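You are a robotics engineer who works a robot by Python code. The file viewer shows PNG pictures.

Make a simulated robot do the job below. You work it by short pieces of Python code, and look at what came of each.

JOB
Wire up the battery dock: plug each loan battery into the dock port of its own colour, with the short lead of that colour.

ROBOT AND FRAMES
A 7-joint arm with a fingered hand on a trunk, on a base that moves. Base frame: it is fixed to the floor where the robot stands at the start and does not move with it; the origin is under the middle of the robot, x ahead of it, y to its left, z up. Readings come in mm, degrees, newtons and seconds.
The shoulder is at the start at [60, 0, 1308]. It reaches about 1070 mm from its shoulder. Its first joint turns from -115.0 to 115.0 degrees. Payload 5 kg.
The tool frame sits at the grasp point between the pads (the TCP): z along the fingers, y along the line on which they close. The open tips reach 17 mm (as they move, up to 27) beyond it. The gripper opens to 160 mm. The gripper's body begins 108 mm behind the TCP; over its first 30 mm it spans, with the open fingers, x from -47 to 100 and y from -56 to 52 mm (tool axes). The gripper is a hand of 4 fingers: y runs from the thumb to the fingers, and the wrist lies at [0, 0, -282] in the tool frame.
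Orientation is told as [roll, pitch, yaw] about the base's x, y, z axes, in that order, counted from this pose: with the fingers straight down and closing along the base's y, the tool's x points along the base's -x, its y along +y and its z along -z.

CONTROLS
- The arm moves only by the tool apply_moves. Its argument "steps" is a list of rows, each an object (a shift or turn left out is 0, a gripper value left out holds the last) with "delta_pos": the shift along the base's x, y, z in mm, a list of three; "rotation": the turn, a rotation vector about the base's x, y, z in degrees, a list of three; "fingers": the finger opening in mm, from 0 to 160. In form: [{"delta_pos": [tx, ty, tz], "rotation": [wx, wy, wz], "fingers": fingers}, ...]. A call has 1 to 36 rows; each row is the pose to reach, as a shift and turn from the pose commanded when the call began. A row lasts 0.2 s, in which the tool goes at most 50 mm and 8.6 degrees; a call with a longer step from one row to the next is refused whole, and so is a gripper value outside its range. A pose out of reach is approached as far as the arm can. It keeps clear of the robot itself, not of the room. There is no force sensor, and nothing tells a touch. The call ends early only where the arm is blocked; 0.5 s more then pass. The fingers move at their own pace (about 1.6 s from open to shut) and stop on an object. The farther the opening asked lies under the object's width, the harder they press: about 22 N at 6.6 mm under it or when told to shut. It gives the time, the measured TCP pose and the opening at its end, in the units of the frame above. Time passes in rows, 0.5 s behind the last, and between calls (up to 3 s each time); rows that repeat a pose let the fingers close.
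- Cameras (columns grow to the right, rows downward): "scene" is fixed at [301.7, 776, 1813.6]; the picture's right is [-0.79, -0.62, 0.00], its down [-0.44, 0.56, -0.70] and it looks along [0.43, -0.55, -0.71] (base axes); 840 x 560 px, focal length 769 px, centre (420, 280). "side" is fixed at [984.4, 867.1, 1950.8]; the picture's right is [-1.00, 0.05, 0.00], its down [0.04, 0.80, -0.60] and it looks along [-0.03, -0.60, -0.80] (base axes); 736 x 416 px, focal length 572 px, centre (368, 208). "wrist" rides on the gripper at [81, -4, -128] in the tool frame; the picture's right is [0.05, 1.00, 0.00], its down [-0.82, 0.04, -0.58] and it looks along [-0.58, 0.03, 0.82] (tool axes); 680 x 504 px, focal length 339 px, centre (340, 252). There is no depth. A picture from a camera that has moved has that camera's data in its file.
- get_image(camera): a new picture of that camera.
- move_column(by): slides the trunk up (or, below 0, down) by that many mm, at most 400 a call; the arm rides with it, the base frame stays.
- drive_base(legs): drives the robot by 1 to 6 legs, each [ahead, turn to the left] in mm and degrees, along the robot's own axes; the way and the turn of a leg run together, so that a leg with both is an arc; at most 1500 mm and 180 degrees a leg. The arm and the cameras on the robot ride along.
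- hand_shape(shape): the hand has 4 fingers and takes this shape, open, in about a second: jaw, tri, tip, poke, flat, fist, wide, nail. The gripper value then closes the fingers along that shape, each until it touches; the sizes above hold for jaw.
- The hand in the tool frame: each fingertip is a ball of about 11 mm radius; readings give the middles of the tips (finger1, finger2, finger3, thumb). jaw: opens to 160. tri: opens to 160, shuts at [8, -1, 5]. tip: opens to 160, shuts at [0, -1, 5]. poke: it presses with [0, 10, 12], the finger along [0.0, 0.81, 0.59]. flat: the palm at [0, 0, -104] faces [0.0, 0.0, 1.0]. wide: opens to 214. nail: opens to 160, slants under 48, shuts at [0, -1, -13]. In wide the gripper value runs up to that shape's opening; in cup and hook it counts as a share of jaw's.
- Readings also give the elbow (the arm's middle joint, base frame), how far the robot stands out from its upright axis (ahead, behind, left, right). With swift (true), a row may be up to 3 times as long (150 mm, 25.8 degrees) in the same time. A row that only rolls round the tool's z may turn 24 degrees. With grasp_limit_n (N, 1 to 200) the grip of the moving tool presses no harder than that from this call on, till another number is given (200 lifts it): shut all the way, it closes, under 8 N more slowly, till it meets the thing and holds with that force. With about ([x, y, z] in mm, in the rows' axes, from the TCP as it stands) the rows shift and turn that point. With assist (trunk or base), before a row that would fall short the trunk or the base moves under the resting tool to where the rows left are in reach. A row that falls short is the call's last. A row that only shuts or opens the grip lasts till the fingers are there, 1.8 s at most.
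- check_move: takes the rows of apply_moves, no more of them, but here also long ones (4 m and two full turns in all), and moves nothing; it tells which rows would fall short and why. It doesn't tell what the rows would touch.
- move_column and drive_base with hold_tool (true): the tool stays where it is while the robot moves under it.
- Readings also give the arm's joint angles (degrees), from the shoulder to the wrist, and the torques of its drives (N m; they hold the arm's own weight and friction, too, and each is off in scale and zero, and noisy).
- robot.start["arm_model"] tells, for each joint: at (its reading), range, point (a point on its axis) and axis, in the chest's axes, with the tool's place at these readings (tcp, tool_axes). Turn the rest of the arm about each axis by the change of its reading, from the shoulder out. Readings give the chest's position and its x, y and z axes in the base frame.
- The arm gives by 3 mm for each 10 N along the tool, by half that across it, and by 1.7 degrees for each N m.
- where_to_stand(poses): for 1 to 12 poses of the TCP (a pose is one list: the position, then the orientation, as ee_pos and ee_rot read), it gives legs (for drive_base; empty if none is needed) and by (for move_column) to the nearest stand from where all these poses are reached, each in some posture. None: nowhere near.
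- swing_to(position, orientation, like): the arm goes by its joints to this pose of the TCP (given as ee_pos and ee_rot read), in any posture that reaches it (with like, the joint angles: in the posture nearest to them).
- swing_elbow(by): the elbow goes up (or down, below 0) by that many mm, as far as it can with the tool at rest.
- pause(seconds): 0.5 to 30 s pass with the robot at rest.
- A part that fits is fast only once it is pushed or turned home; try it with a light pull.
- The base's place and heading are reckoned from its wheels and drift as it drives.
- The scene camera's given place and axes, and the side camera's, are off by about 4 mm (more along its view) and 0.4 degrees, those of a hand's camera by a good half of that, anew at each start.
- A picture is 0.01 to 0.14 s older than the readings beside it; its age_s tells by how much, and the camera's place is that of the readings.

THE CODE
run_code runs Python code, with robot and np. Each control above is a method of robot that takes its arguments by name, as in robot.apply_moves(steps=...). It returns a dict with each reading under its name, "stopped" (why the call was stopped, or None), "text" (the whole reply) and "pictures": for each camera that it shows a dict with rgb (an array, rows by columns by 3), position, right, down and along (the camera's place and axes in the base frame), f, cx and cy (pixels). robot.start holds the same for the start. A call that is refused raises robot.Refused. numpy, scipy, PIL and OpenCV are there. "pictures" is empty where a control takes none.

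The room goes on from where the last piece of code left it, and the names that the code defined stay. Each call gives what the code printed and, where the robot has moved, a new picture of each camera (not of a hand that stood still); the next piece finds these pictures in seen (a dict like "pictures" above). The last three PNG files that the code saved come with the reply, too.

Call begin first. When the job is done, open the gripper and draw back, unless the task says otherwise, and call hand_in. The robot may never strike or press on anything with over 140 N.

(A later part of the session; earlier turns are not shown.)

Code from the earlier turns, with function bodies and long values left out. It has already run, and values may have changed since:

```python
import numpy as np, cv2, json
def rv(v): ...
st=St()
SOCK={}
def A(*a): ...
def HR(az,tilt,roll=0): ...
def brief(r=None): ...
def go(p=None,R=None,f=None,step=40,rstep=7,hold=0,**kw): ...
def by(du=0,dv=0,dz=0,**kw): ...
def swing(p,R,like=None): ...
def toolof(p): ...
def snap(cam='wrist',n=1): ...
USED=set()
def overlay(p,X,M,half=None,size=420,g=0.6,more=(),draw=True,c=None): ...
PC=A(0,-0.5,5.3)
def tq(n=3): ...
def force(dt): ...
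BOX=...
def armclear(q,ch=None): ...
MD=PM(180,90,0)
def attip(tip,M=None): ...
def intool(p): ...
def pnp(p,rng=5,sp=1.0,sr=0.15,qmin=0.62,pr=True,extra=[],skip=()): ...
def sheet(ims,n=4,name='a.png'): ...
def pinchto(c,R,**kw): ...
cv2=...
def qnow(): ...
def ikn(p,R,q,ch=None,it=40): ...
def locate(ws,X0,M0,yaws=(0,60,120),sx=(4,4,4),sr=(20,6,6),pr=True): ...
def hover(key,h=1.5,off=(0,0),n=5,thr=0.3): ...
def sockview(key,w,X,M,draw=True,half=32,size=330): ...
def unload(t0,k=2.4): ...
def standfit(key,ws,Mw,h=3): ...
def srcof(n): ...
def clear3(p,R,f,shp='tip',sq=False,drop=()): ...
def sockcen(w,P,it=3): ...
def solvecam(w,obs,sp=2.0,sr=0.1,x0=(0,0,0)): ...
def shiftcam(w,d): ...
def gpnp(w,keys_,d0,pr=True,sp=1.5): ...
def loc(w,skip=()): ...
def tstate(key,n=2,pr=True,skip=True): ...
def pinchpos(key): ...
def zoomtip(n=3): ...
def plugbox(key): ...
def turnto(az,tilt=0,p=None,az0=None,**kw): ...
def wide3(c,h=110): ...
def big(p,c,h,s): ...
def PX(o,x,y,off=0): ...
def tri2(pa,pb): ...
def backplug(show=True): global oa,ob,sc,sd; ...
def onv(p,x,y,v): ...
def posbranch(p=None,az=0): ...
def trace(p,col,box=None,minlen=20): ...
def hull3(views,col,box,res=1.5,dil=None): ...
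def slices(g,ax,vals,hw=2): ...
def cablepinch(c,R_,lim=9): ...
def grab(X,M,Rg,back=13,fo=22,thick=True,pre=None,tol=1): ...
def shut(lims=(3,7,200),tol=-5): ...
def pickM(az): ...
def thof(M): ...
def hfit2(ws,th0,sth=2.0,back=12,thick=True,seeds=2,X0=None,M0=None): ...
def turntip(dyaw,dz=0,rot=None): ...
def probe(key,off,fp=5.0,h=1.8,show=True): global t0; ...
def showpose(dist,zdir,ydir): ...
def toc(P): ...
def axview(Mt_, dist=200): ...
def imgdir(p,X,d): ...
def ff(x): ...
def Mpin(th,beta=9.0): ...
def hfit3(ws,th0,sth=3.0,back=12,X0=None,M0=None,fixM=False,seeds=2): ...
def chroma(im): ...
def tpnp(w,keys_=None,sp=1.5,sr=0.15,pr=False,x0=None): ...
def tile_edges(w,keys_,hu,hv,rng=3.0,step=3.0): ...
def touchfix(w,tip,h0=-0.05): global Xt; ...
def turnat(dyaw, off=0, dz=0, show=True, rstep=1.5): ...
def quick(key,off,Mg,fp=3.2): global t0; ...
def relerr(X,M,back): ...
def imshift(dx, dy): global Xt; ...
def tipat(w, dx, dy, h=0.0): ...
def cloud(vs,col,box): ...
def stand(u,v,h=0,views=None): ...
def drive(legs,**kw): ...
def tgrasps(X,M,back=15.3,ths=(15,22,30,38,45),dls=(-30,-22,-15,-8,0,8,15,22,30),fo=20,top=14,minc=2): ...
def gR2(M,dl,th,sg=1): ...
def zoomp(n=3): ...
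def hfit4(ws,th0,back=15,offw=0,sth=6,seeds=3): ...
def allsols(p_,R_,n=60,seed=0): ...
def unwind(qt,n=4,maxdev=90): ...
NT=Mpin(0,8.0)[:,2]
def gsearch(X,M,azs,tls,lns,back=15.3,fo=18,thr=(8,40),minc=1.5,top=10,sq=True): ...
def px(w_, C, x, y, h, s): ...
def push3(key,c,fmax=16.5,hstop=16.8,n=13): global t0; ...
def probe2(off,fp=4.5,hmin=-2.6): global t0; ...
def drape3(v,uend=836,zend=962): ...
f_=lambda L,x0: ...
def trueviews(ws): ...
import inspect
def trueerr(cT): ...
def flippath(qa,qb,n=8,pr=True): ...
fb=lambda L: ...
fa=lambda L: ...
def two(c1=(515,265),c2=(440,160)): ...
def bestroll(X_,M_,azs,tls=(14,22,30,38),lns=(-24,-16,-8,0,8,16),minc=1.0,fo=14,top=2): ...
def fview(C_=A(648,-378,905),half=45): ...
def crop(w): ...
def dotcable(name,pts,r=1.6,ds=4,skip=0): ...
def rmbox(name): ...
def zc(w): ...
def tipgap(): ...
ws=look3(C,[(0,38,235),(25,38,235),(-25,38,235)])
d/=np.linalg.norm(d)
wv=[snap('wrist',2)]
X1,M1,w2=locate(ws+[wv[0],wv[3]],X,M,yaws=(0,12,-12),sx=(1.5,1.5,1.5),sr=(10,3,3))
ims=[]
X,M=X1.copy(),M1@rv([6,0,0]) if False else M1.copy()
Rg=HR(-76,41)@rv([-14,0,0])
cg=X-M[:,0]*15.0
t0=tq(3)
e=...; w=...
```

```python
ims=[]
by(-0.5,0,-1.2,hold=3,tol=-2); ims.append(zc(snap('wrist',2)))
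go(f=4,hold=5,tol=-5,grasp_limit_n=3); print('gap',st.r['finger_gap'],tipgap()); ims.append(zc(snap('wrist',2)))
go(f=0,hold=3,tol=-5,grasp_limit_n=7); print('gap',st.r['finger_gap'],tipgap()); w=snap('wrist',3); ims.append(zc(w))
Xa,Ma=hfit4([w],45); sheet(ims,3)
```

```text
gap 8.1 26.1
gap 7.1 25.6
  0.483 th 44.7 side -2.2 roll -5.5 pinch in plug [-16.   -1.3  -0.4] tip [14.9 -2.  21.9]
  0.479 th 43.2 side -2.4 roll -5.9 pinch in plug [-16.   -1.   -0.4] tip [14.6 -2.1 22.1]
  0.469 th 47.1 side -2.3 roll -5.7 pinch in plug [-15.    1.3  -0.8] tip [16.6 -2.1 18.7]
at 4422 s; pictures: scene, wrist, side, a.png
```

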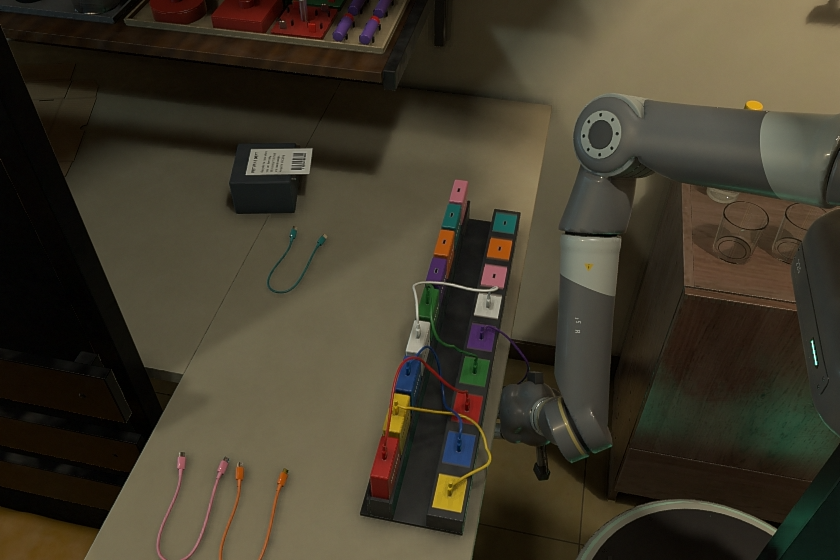

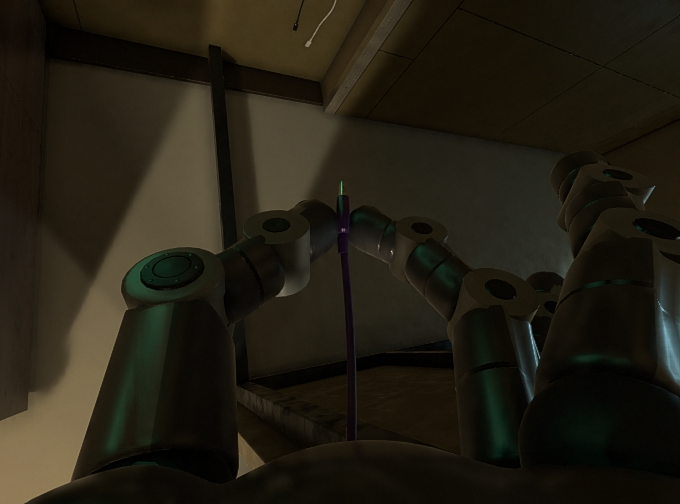

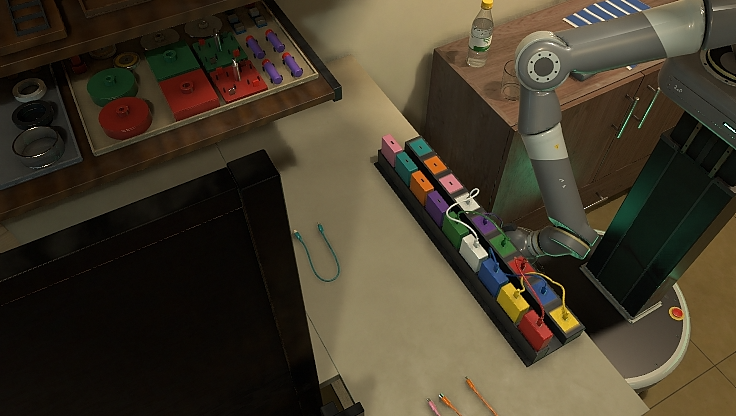

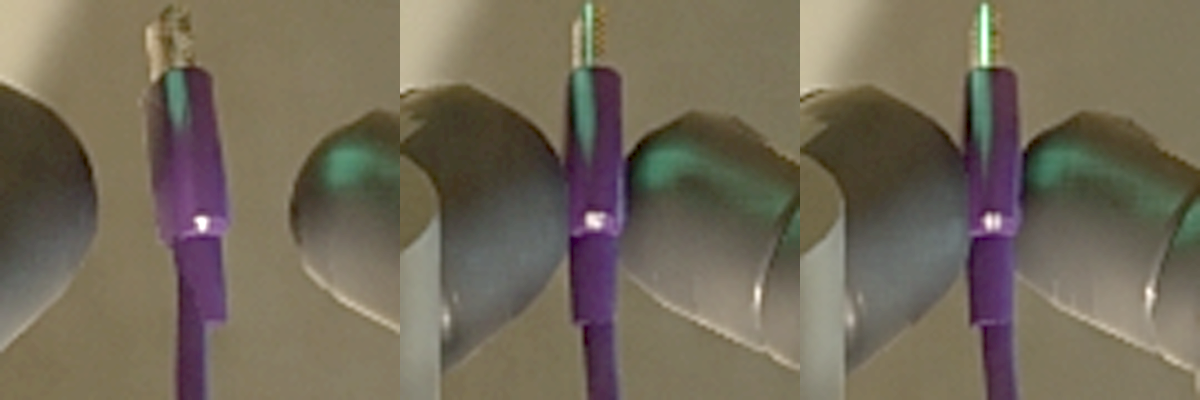

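```python
go(f=0,hold=3,tol=-5,grasp_limit_n=200); w=snap('wrist',3); ws=[w]; Xt,Mt=hfit4([w],45); ims=[overlay(intool(w),Xt,Mt,size=330,half=35)]
key='Bpurple'; sk=SOCK[key]
for az in (90,-90):
    for ln in (0,4):
        p_,R_=attip(sk+A(0,0,-4),rv([0,ln,0])@pickM(az)); SV={k:BOX.pop(k) for k in list(BOX) if k.startswith('arch')}; c1=clear3(p_,R_,0,sq=True); BOX.update(SV); print(az,ln,c1,clear3(p_,R_,0,sq=True))
v=-215
go(A(600,-205,725),HR(-60,41)@rv([-8,0,0]),step=12); go(A(580,v,770),HR(-25,36),step=15); go(A(570,v,850),HR(0,30),step=20); brief()
w=snap('wrist',2); ims.append(overlay(intool(w),Xt,Mt,size=330,half=35))
go(A(575,v,910),HR(5,27),step=20); go(A(590,v,980),HR(10,25),step=20); go(A(625,v,1040),HR(15,28),step=20,hold=2); brief()
w=snap('wrist',3); ws.append(w); ims.append(overlay(intool(w),Xt,Mt,size=330,half=35)); sheet(ims,3)
```

```text
0.440 th 42.1 side -2.0 roll -4.7 pinch in plug [-14.8  -0.7  -0.1] tip [14.8 -1.6 21.4]
  0.433 th 43.6 side -3.4 roll -6.4 pinch in plug [-14.7  -0.8  -0. ] tip [15.1 -2.1 21. ]
  0.433 th 43.3 side -3.4 roll -6.0 pinch in plug [-14.6  -0.4  -0.1] tip [15.2 -2.1 20.8]
90 0 (1.9, 'thnail', 'bats') (1.9, 'thnail', 'bats')
90 4 (1.4, 'thnail', 'bats') (1.4, 'thnail', 'bats')
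-90 0 (1.9, 'thnail', 'bats') (-17.2, 'cam', 'archG6')
-90 4 (2.3, 'f2nail', 'bats') (-15.6, 'cam', 'archG6')
t 4427.4 at [ 569.7 -214.7  850. ] err [-0.3  0.3 -0. ] rerr [-0.2 -0.1 -0.4] gap 5.9 q [ 30  68  -3 137  -4 -64 -86] elb [ 551. -265. 1467.] 
t 4431.5 at [ 626.2 -215.  1040.1] err [1.2 0.  0.1] rerr [-0.1 -0.1 -0.1] gap 5.9 q [ 35  30   3 142 -51 -26 -72] elb [ 415. -209. 1673.]
at 4432 s; pictures: scene, wrist, side, a.png
```

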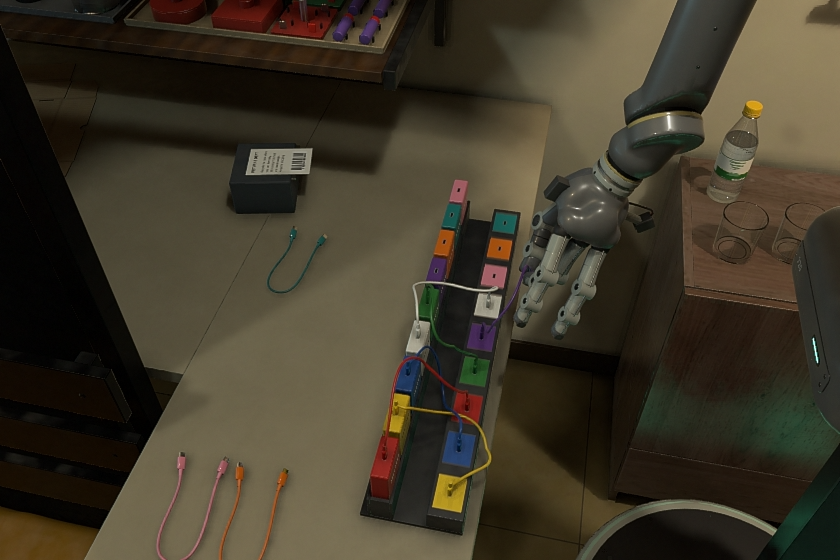

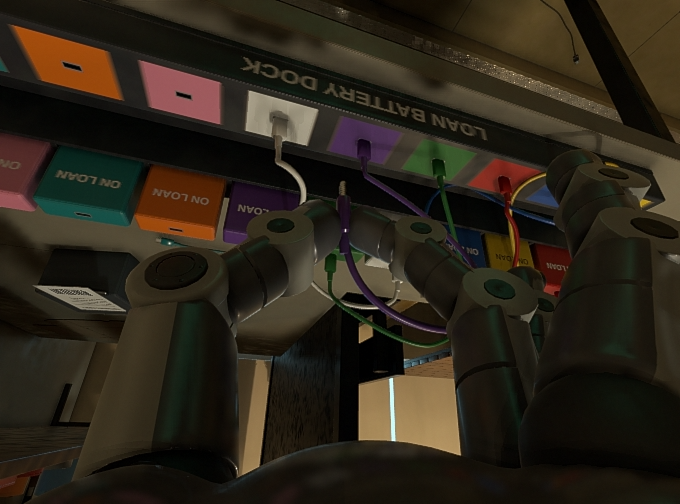

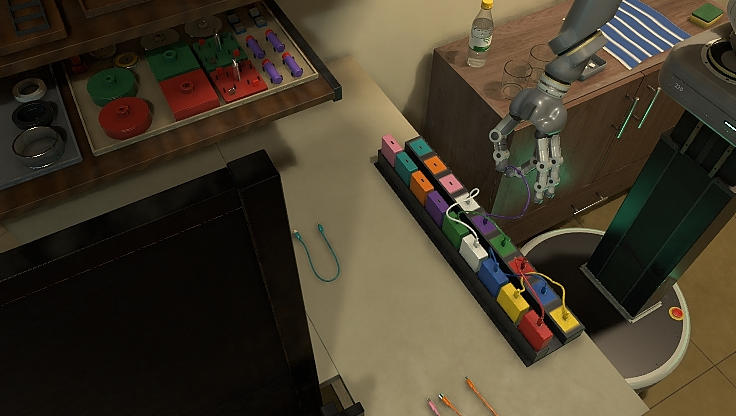

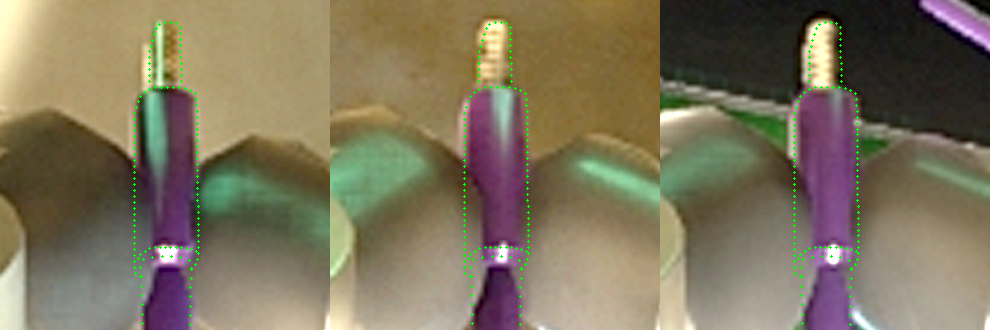

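```python
ims=[]
Xt,Mt=hfit4(ws[1:],43); MB=pickM(90); p_,R_=attip(sk,MB)
qb,e2=ikn(A(680,-250,1055),R_,[36,50,4,100,-128,-75,-35]); print(np.round(qb),e2)
fp_=flippath(np.array(qnow(),float),qb,n=6)
q,e=ikn(p_,R_,qb); print('final',np.round(q),e,armclear(q))
for p1,R1,q1 in fp_: swing(p1,R1,like=[float(x) for x in q1])
brief()
p_,R_=attip(sk+A(-25,0,35),MB); print(clear3(p_,R_,0,sq=True)); go(p_,R_,step=12,hold=3)
w=snap('wrist',3); ws.append(w); ims.append(overlay(intool(w),Xt,Mt,size=400,half=35)); sheet(ims,3)
w1=tpnp(w,sp=3,pr=True); w1=tpnp(w,sp=3,x0=w1['dx'][:3],pr=True); d0=w1['dx'][:3]
```

```text
0.509 th 46.5 side -4.6 roll -7.1 pinch in plug [-14.3  -0.2  -0. ] tip [15.9 -2.4 19.5]
  0.509 th 46.3 side -4.4 roll -7.0 pinch in plug [-14.3  -0.2  -0.1] tip [15.9 -2.4 19.5]
  0.508 th 48.1 side -4.1 roll -7.3 pinch in plug [-14.3  -0.2  -0.2] tip [16.4 -2.4 19.1]
[  40.   57.    5.   85. -127.  -91.  -30.] 1.5129624776047497e-06
[ 40.  36.  -1. 140. -60. -43. -74.] 0.0 [ 0.56  0.26 -0.78] clear 52 304 dev 2
[ 45.  41.  -2. 132. -75. -55. -71.] 0.0 [ 0.58  0.43 -0.69] clear 51 267 dev 2
[ 47.  46.  -2. 121. -90. -64. -63.] 0.0 [ 0.49  0.6  -0.63] clear 52 251 dev 3
[  46.   50.   -0.  109. -104.  -73.  -54.] 0.0 [ 0.32  0.72 -0.62] clear 53 251 dev 3
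[  44.   54.    2.   97. -116.  -81.  -42.] 0.0 [ 0.1   0.76 -0.64] clear 55 195 dev 3
[  40.   57.    5.   85. -127.  -91.  -30.] 0.0 [-0.15  0.71 -0.69] clear 56 118 dev 2
final [  36.   73.    7.   61. -125.  -99.  -19.] 1.8536913798038655e-06 (25.8, 18, 'shelf')
t 4438.2 at [ 680.1 -249.8 1055.3] err [0.1 0.2 0.3] rerr [-0.1  0.3  0.3] gap 5.9 q [  39   58    4   85 -126  -92  -30] elb [ 499. -298. 1536.] 
(31.9, 'thnail', 'archW8')
tpnp [ 3.33 -2.42 -3.92  0.56 -0.03  0.02] 117 rms 0.13
tpnp [ 3.1  -2.31 -4.47  0.64 -0.02 -0.01] 125 rms 0.14
at 4440 s; pictures: scene, wrist, side, a.png
```

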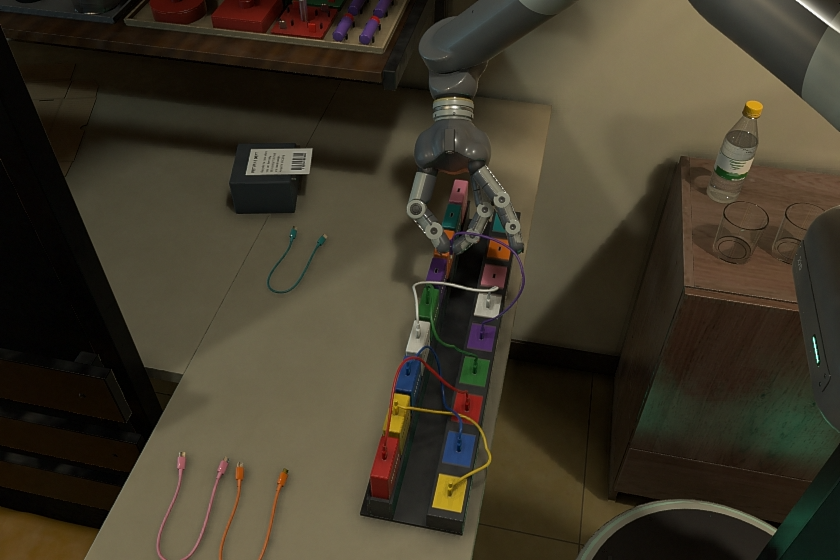

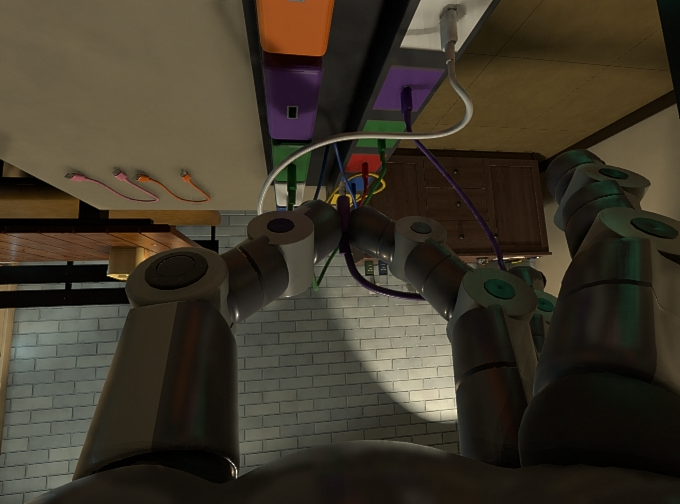

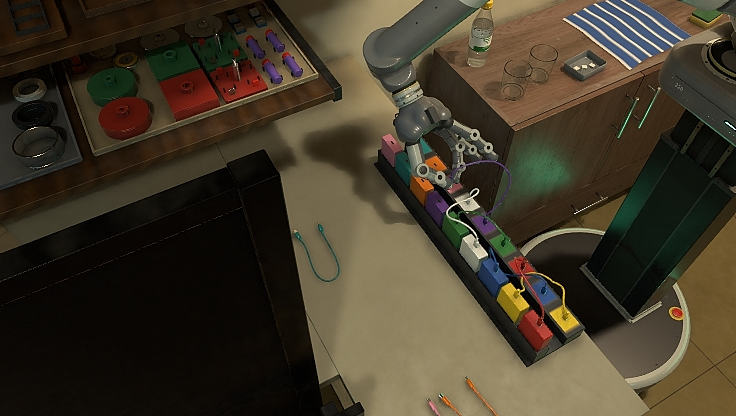

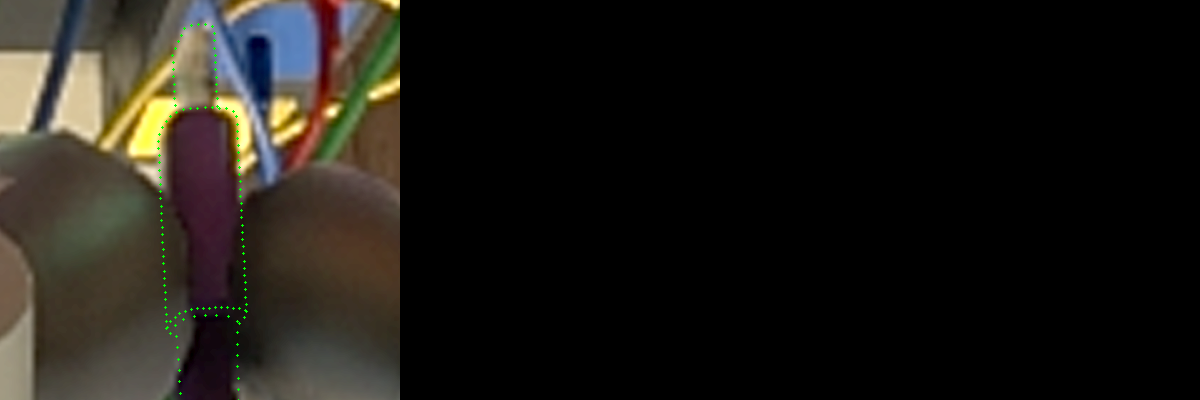

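```python
ims=[]
def LOC(w,skip): return tpnp(w,x0=d0,sp=3,sr=0.4)
p_,R_=attip(sk+A(0,0,14)-d0,MB); go(p_,R_,step=8,hold=3,tol=0); print(armclear(qnow()))
w=snap('wrist',3); w1=tpnp(w,sp=3,x0=d0,pr=True,sr=0.4); d0=w1['dx'][:3]; w2_=pnp(w); print(np.round(w2_['position']-w['position'],1))
w,X_,M_,tip=tstate(key); ims.append(sockview(key,w,X_,M_,True))
w,X_,M_,tip=hover(key,h=4,n=4); ims.append(sockview(key,w,X_,M_,True)); sheet(ims,3)
```

```text
(30.2, 18, 'shelf')
tpnp [ 2.31 -3.68 -4.17  0.64 -0.1  -0.31] 134 rms 0.14
pnp [ 4.37 -3.71 -0.56  0.04 -0.03  0.1 ] n 2 good 2 med 0.05
[ 4.4 -3.7 -0.6]
  tip [-0.63  1.76 16.6 ]  lean [-0.4 -0.6] yaw -0.6 pinch h 38.0 n 132
  tip [-0.6   1.71 16.56]  lean [-0.4 -0.6] yaw -0.6 pinch h 38.0 n 132
  tip [ 0.33 -0.22  5.05]  lean [-0.7 -0.4] yaw -0.3 pinch h 26.5 n 109
  tip [ -1.12 -12.37   1.26]  lean [-0.2 -0.2] yaw -0.2 pinch h 22.7 n 58
  tip [ 1.31 11.76  5.56]  lean [-0.7 -0.5] yaw -0.5 pinch h 27.0 n 122
at 4445 s; pictures: scene, wrist, side, a.png
```

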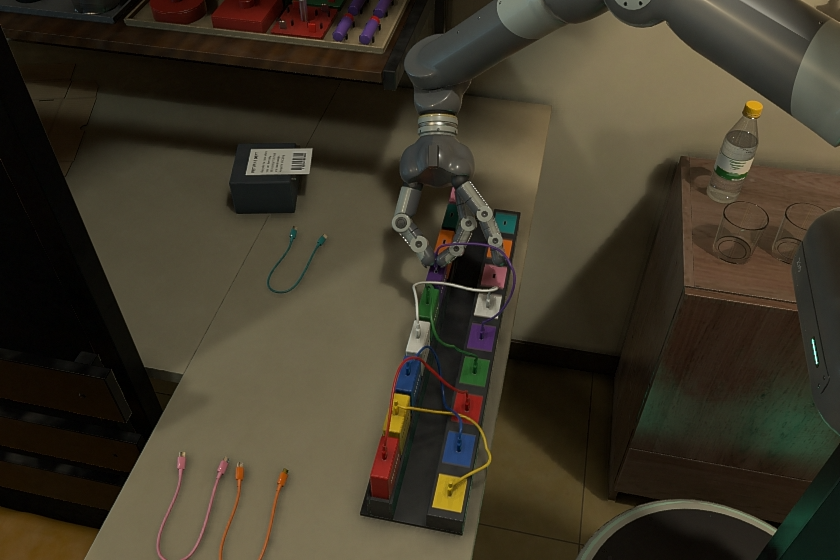

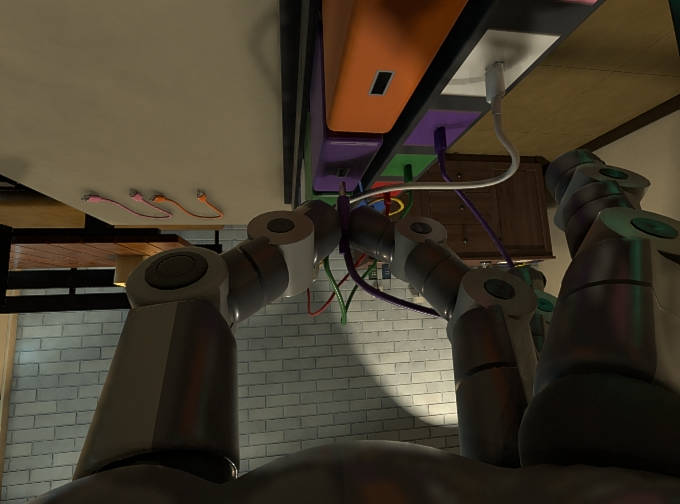

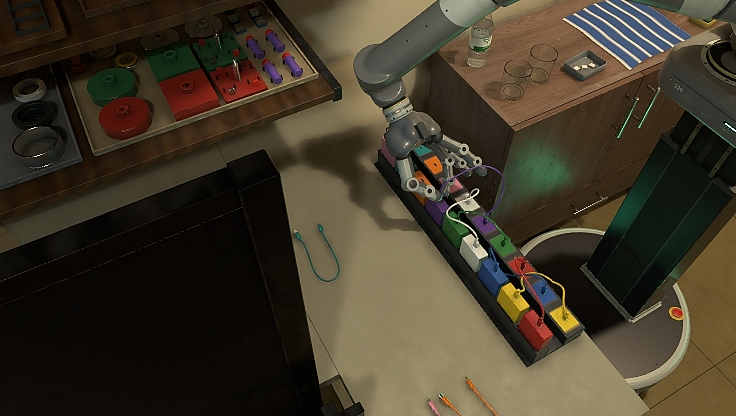

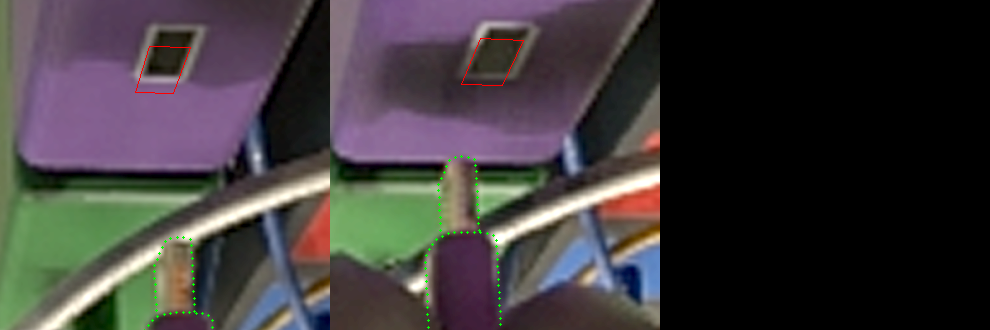

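```python
ims=[]; LOC=None
print(srcof('loc')); 
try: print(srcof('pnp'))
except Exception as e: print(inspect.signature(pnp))
w=snap('wrist',4)
for sk_ in ((),(key,)):
    q=loc(w,sk_); tp,tR=toolof(q); print(sk_,np.round(q['position']-w['position'],2),q['good'],'tip',np.round(tp+tR@(Xt+7.3*Mt[:,0])-sk,2)); ims.append(sockview(key,q,tp+tR@Xt,tR@Mt,True))
sheet(ims,3)
```

```text
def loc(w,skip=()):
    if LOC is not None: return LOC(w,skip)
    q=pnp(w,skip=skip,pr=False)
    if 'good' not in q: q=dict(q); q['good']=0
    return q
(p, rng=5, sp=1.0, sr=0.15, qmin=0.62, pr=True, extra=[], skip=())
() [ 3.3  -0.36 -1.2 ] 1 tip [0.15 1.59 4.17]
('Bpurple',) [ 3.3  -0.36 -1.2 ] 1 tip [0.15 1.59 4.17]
at 4445 s; pictures: a.png
```

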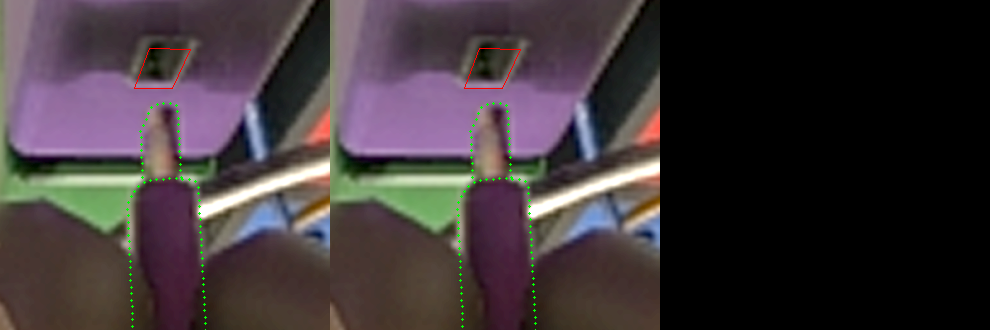

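```python
def zt(w,half=16,size=400,cy=181,cx=341):
    im=cv2.resize(w['rgb'][cy-half:cy+half,cx-half:cx+half],(size,size),interpolation=cv2.INTER_CUBIC).astype(float)
    lo,hi=np.percentile(im,1),np.percentile(im,99.5); return (255*np.clip((im-lo)/(hi-lo),0,1)**0.7).astype(np.uint8)
ims=[]; t0=tq(3); by(-0.2,-1.0,-1.5,hold=2,tol=-10)
for i in range(8):
    by(0,0,-0.8,hold=2,tol=-10); F=force(tq(3)-t0); w=snap('wrist',4); q=loc(w,(key,)); tp,tR=toolof(q)
    print(np.round(F,1),np.round(tp+tR@(Xt+7.3*Mt[:,0])-sk,2),q['good']); ims.append(zt(w,size=330))
    if F[2]>2.0: break
sheet(ims,4)
```

```text
[0.1 0.1 0.1] [-0.8   0.38  2.28] 1
[ 0.1 -0.2  0.3] [-0.76  0.02  1.22] 1
[-0.  -0.1  0.4] [-0.29 -0.48  1.25] 1
[0.3 0.1 0.2] [-0.61  1.   -0.98] 1
[ 0.4 -0.1  0.5] [-0.62  1.   -0.98] 1
[0.6 0.1 1.6] [-0.14 -0.6  -0.82] 1
[ 0.7 -0.4  2.4] [-0.63  1.69 -2.47] 1
at 4458 s; pictures: scene, wrist, side, a.png
```

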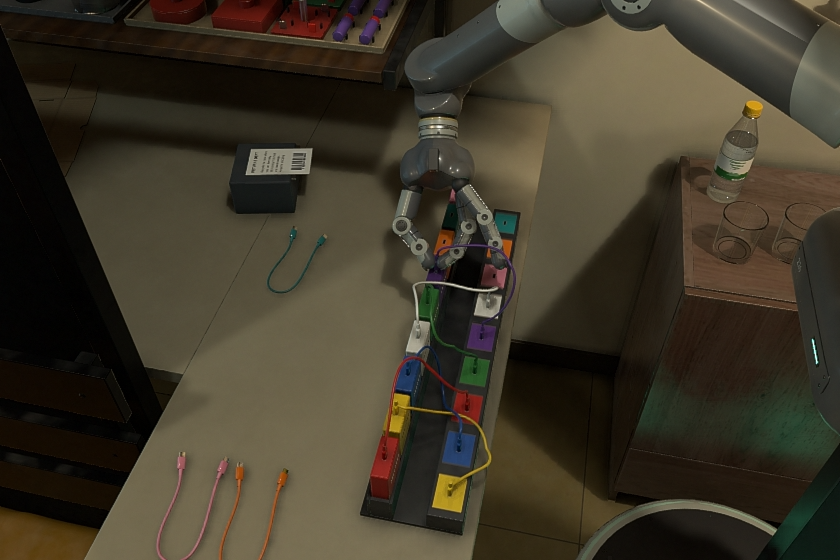

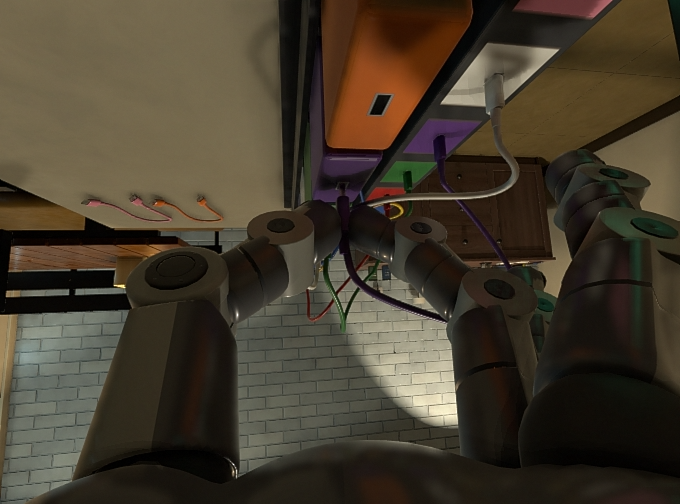

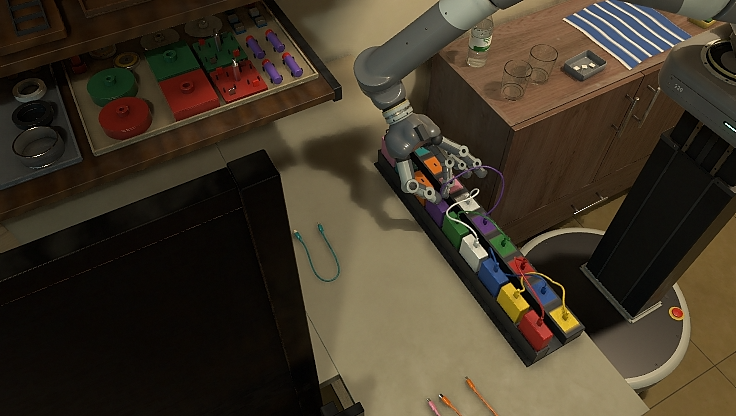

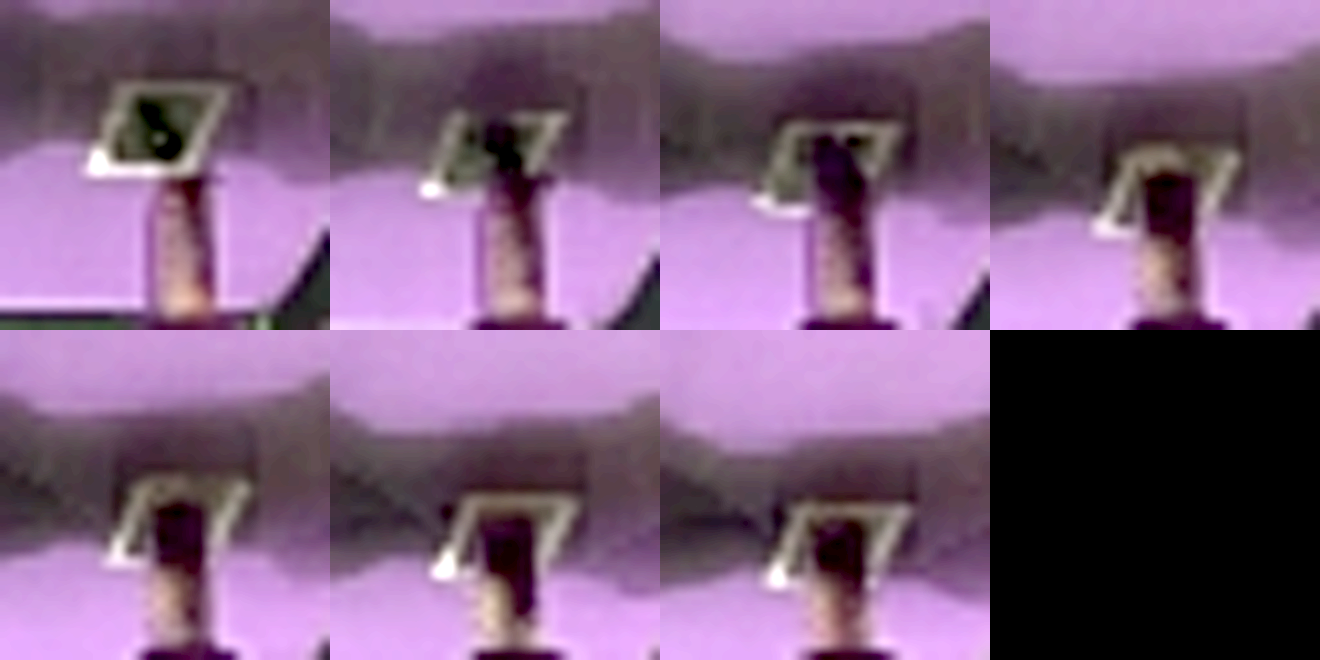

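```python
ims=[]
for i in range(9):
    by(float(np.clip(F[0]*0.12,-0.25,0.25)),float(np.clip(F[1]*0.08,-0.2,0.2)),-1.0,hold=2,tol=-12); F=force(tq(3)-t0); w=snap('wrist',4); q=loc(w,(key,)); tp,tR=toolof(q)
    print(np.round(F,1),np.round(tp+tR@(Xt+7.3*Mt[:,0])-sk,2),q['good']); ims.append(zt(w,size=330,half=20,cy=190))
    if F[2]>12.5: break
sheet(ims,4)
```

```text
[ 0.4 -0.4  5. ] [ 0.37 -1.21 -1.39] 1
[ 0.  -0.7  6.3] [ 0.52 -1.6  -1.7 ] 1
[ 1.1 -0.7  7.9] [-0.45  0.03 -3.11] 1
[-0.3  0.3  7.5] [ 0.19 -0.79 -3.83] 1
[ 0.2 -0.4  8. ] [-0.11  0.5  -4.96] 1
[-0.4 -0.2  9.9] [ 0.09  0.59 -5.3 ] 1
[-0.4 -0.1  9.9] [ 0.1   0.59 -5.3 ] 1
[-0.8 -0.2 11.6] [ 0.71 -0.47 -5.21] 1
[0.1 0.6 9.8] [ 0.22 -0.71 -6.92] 1
at 4476 s; pictures: scene, wrist, side, a.png
```

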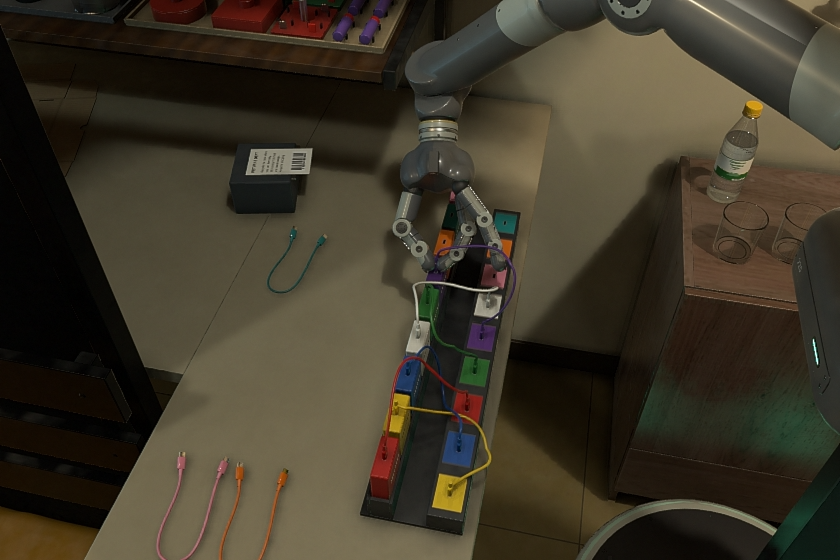

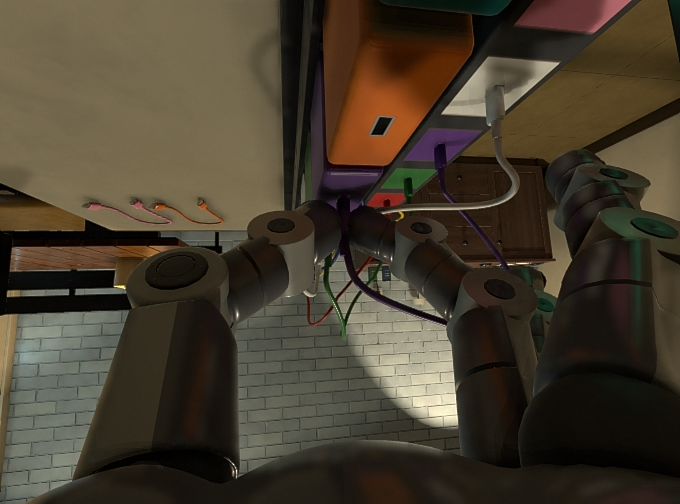

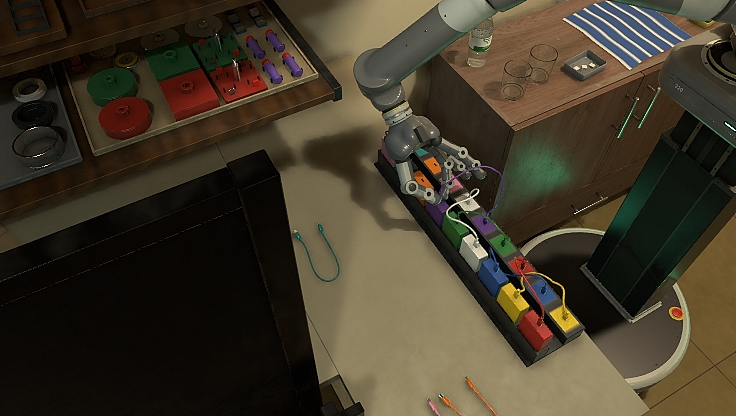

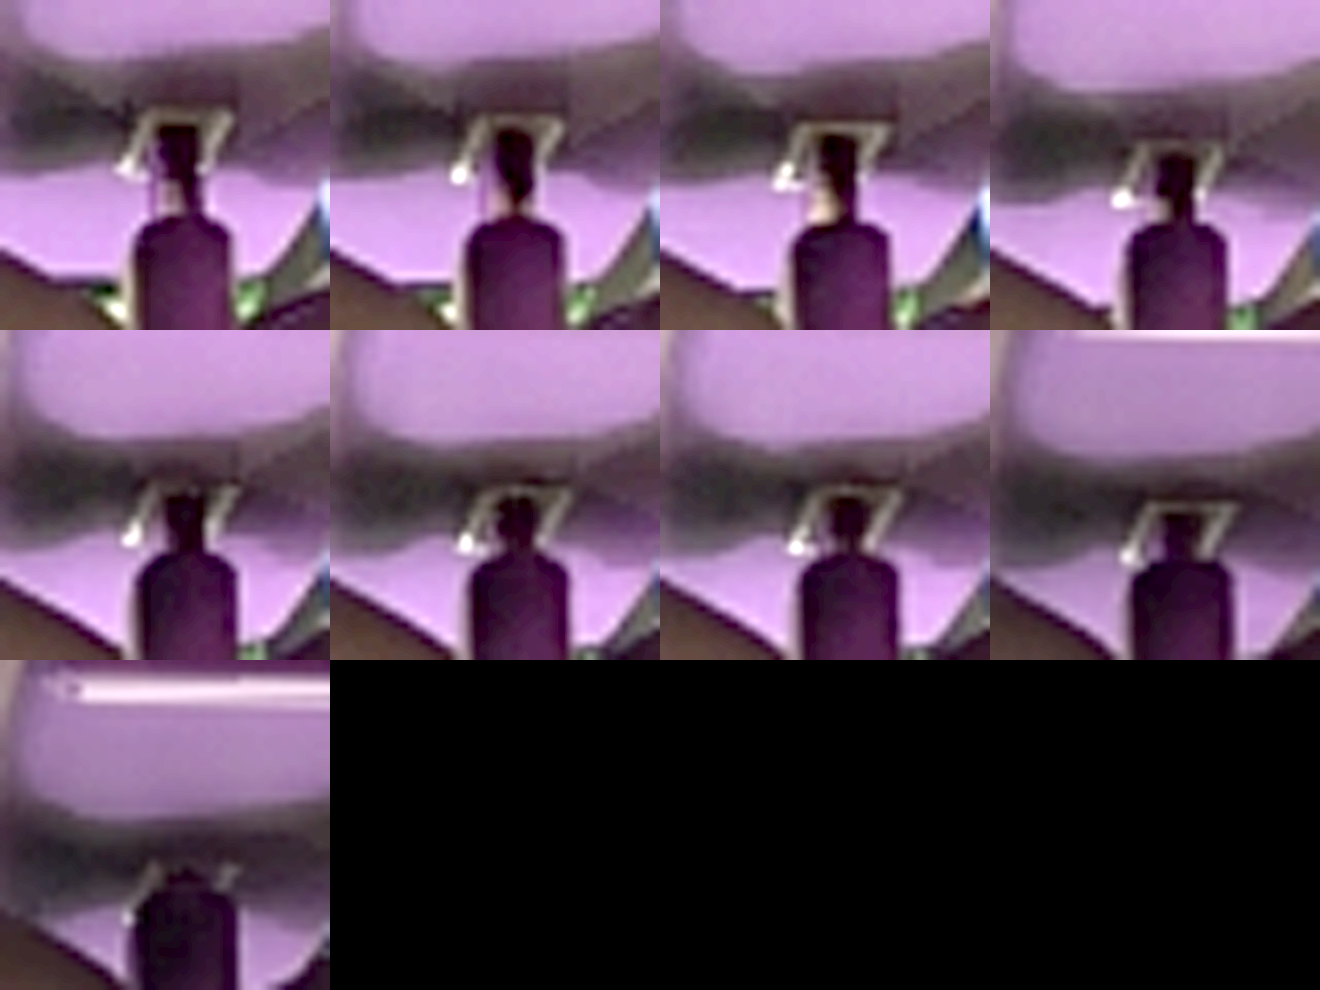

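```python
ims=[]
for i in range(2):
    by(0,0,-1.0,hold=2,tol=-12); F=force(tq(3)-t0); print(np.round(F,1))
    if F[2]>12.5: break
ims.append(zt(snap('wrist',4),size=330,half=20,cy=190))
unload(t0); go(f=14,hold=3,tol=-15); by(0,0,6,tol=-15,hold=1)
pinchto(sk+A(0,0,25)-A(4,-1.5,-0.5), HR(91,22),hold=2,tol=-5)
w=snap('wrist',3); w1=tpnp(w,sp=3,x0=A(4,-1,0),pr=True); d0=w1['dx'][:3]; q=pnp(w); print(np.round(q['position']-w['position'],1))
def LOC(w,skip): return tpnp(w,x0=d0,sp=3)
w=loc(w,(key,)); X1,M1=standfit(key,[w],pickM(90),h=1.0); ims.append(sockview(key,w,X1,M1,True,half=40)); ims.append(sockview(key,w,X1,M1,False,half=40)); sheet(ims,4)
```

```text
[-0.5  0.1  9.2]
[ 0.5  1.6 13.3]
unloaded F [0.4 0.3 0.3]
tpnp [ 3.89 -3.06 -2.2   0.44 -0.05 -0.22] 120 rms 0.2
pnp [ 3.82 -1.49 -0.54 -0.06 -0.04 -0.02] n 1 good 1 med 0.01
[ 3.8 -1.5 -0.5]
stand 0.61 X [ 0.1  0.1 -0.7] lean [0.8 1.6] yaw 4.4
at 4486 s; pictures: scene, wrist, side, a.png
```

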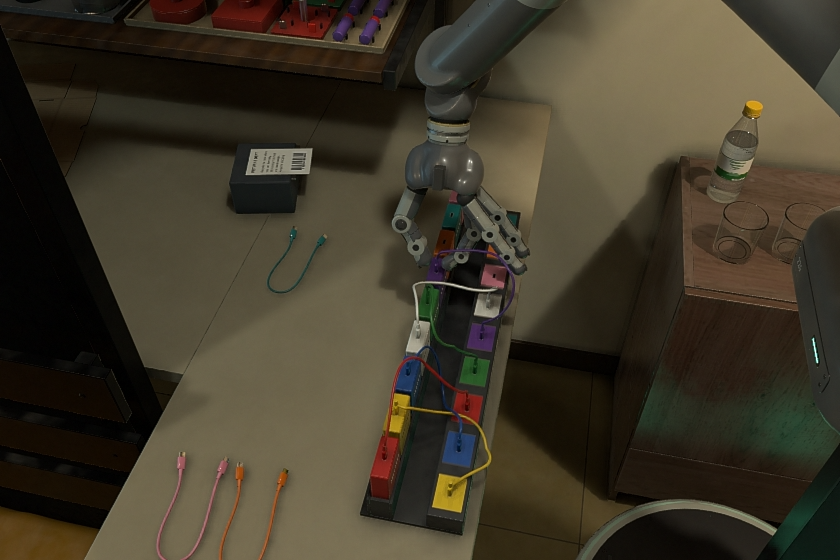

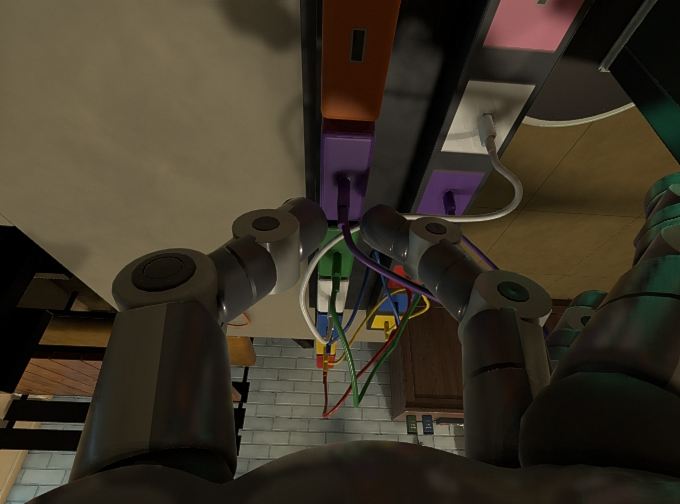

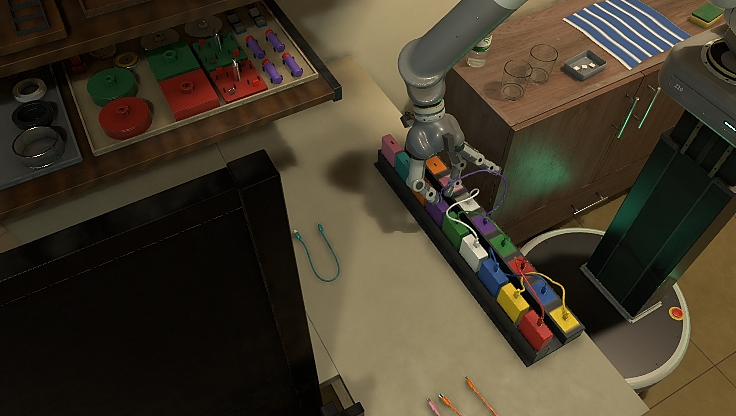

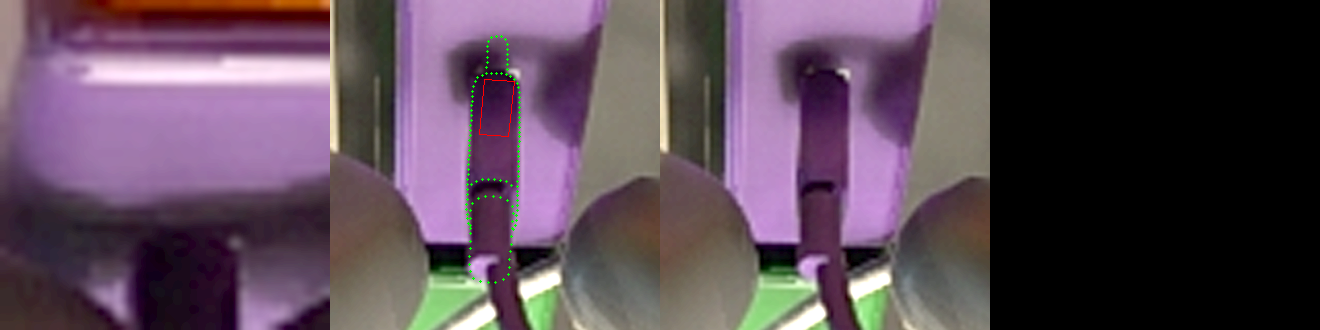

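```python
brief()
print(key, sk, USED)
for n in ['push3','npick','drape3','plugbox','stand','goto']:
    try: print(srcof(n))
    except Exception as e:
        try: print(srcof(globals()[n]))
        except Exception as e2: print(n,e,e2)
```

```text
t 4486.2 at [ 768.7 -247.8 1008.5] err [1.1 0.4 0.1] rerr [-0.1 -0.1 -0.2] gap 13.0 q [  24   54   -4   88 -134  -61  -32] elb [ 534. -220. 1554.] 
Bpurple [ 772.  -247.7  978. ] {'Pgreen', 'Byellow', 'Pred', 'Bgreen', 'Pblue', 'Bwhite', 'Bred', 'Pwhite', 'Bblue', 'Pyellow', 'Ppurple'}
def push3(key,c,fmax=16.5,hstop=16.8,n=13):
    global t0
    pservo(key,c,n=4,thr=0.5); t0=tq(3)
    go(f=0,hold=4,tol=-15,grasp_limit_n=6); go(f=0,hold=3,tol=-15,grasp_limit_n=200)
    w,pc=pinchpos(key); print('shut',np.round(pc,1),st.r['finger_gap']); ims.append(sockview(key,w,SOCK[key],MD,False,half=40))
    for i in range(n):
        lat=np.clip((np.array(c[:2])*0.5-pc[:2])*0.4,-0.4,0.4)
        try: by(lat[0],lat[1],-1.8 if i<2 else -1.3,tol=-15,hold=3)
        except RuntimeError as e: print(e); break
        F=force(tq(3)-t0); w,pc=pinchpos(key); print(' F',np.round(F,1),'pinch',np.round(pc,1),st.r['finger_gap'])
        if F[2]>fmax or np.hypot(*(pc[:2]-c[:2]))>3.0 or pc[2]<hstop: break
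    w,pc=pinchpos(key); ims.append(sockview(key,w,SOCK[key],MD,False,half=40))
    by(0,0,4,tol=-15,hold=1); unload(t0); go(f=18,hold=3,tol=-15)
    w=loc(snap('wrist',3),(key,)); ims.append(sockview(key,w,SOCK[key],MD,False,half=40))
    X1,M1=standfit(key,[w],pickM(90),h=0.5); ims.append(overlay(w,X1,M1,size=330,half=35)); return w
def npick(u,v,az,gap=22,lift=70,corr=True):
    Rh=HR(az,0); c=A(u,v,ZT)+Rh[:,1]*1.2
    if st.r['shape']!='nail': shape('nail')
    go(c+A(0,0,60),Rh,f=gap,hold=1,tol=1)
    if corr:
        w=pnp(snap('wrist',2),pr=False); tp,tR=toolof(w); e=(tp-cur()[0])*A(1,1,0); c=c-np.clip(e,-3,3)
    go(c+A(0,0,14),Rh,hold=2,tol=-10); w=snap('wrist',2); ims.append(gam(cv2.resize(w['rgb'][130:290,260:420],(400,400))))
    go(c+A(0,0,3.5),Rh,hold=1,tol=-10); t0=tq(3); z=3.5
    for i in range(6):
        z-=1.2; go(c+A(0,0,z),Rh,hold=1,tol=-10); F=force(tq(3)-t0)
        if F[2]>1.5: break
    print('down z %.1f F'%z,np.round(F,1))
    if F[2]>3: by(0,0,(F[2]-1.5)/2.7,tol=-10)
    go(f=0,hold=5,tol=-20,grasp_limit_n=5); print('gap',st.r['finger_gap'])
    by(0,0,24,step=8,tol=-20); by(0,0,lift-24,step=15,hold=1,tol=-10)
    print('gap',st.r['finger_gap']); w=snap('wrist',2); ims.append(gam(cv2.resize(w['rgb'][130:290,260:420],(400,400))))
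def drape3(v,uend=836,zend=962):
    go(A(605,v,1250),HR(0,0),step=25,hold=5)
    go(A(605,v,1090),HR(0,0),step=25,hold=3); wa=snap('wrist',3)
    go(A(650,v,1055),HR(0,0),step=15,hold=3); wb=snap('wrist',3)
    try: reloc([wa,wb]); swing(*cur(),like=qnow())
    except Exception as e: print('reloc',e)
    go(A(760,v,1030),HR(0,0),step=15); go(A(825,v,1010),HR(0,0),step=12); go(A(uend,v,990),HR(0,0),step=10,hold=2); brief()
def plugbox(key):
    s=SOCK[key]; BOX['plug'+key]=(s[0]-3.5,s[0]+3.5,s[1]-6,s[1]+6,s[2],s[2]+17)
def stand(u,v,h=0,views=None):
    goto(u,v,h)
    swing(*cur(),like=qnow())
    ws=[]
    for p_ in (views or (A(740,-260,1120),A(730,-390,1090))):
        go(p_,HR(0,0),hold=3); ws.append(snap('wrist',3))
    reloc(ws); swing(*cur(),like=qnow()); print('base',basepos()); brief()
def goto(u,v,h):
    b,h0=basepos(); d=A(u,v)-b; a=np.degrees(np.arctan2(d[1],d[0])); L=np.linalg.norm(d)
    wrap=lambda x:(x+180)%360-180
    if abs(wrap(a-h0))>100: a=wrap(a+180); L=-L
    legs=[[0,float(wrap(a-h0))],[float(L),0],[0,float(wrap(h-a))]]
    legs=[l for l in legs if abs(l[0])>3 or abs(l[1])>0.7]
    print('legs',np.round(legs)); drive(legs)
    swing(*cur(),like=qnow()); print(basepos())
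at 4486 s; pictures: none, as the robot has not moved
```

```python
ims=[]
w=snap('wrist',3); ims.append(sockview(key,w,SOCK[key],MD,False,half=40))
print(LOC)
print(srcof('pservo')); print(srcof('pinchpos'))
sheet(ims,1)
```

```text
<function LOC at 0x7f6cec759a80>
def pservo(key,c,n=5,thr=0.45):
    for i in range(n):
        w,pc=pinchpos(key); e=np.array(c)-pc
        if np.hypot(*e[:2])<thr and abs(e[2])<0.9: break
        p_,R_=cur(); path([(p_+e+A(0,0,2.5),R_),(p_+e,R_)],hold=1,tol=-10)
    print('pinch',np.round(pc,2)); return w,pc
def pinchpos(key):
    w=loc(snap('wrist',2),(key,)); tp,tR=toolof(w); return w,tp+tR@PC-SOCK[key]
at 4486 s; pictures: a.png
```

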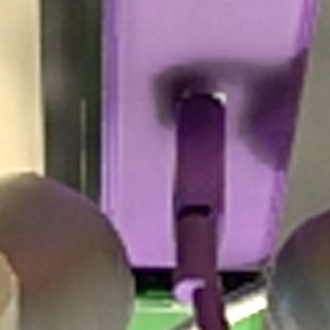

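```python
ims=[]
w,pc=pinchpos(key); print(pc)
w=push3(key,A(0,0,22.3),fmax=15)
sheet(ims,4)
```

```text
[-0.45  0.31 25.73]
pinch [-0.16 -0.53 23.49]
shut [ 0.3 -0.1 23. ] 0.0
 F [0.2 0.4 4.7] pinch [ 0.4 -0.1 22.6] 0.0
 F [0.1 0.5 7.7] pinch [ 0.9 -0.1 22.2] 0.0
 F [ 0.7  1.  11.1] pinch [ 0.8 -0.3 21.5] 0.0
 F [ 0.3 -0.  11.5] pinch [ 1.2  0.1 21.4] 0.0
 F [ 0.9  0.1 13.8] pinch [ 1.1  0.2 21.2] 0.0
OFF by [ 3.14 -0.18  8.86]
off
unloaded F [ 1.3 -0.6  0.7]
stand 0.62 X [-0.  -1.9  3.5] lean [  1.  -27.1] yaw 4.8
at 4514 s; pictures: scene, wrist, side, a.png
```

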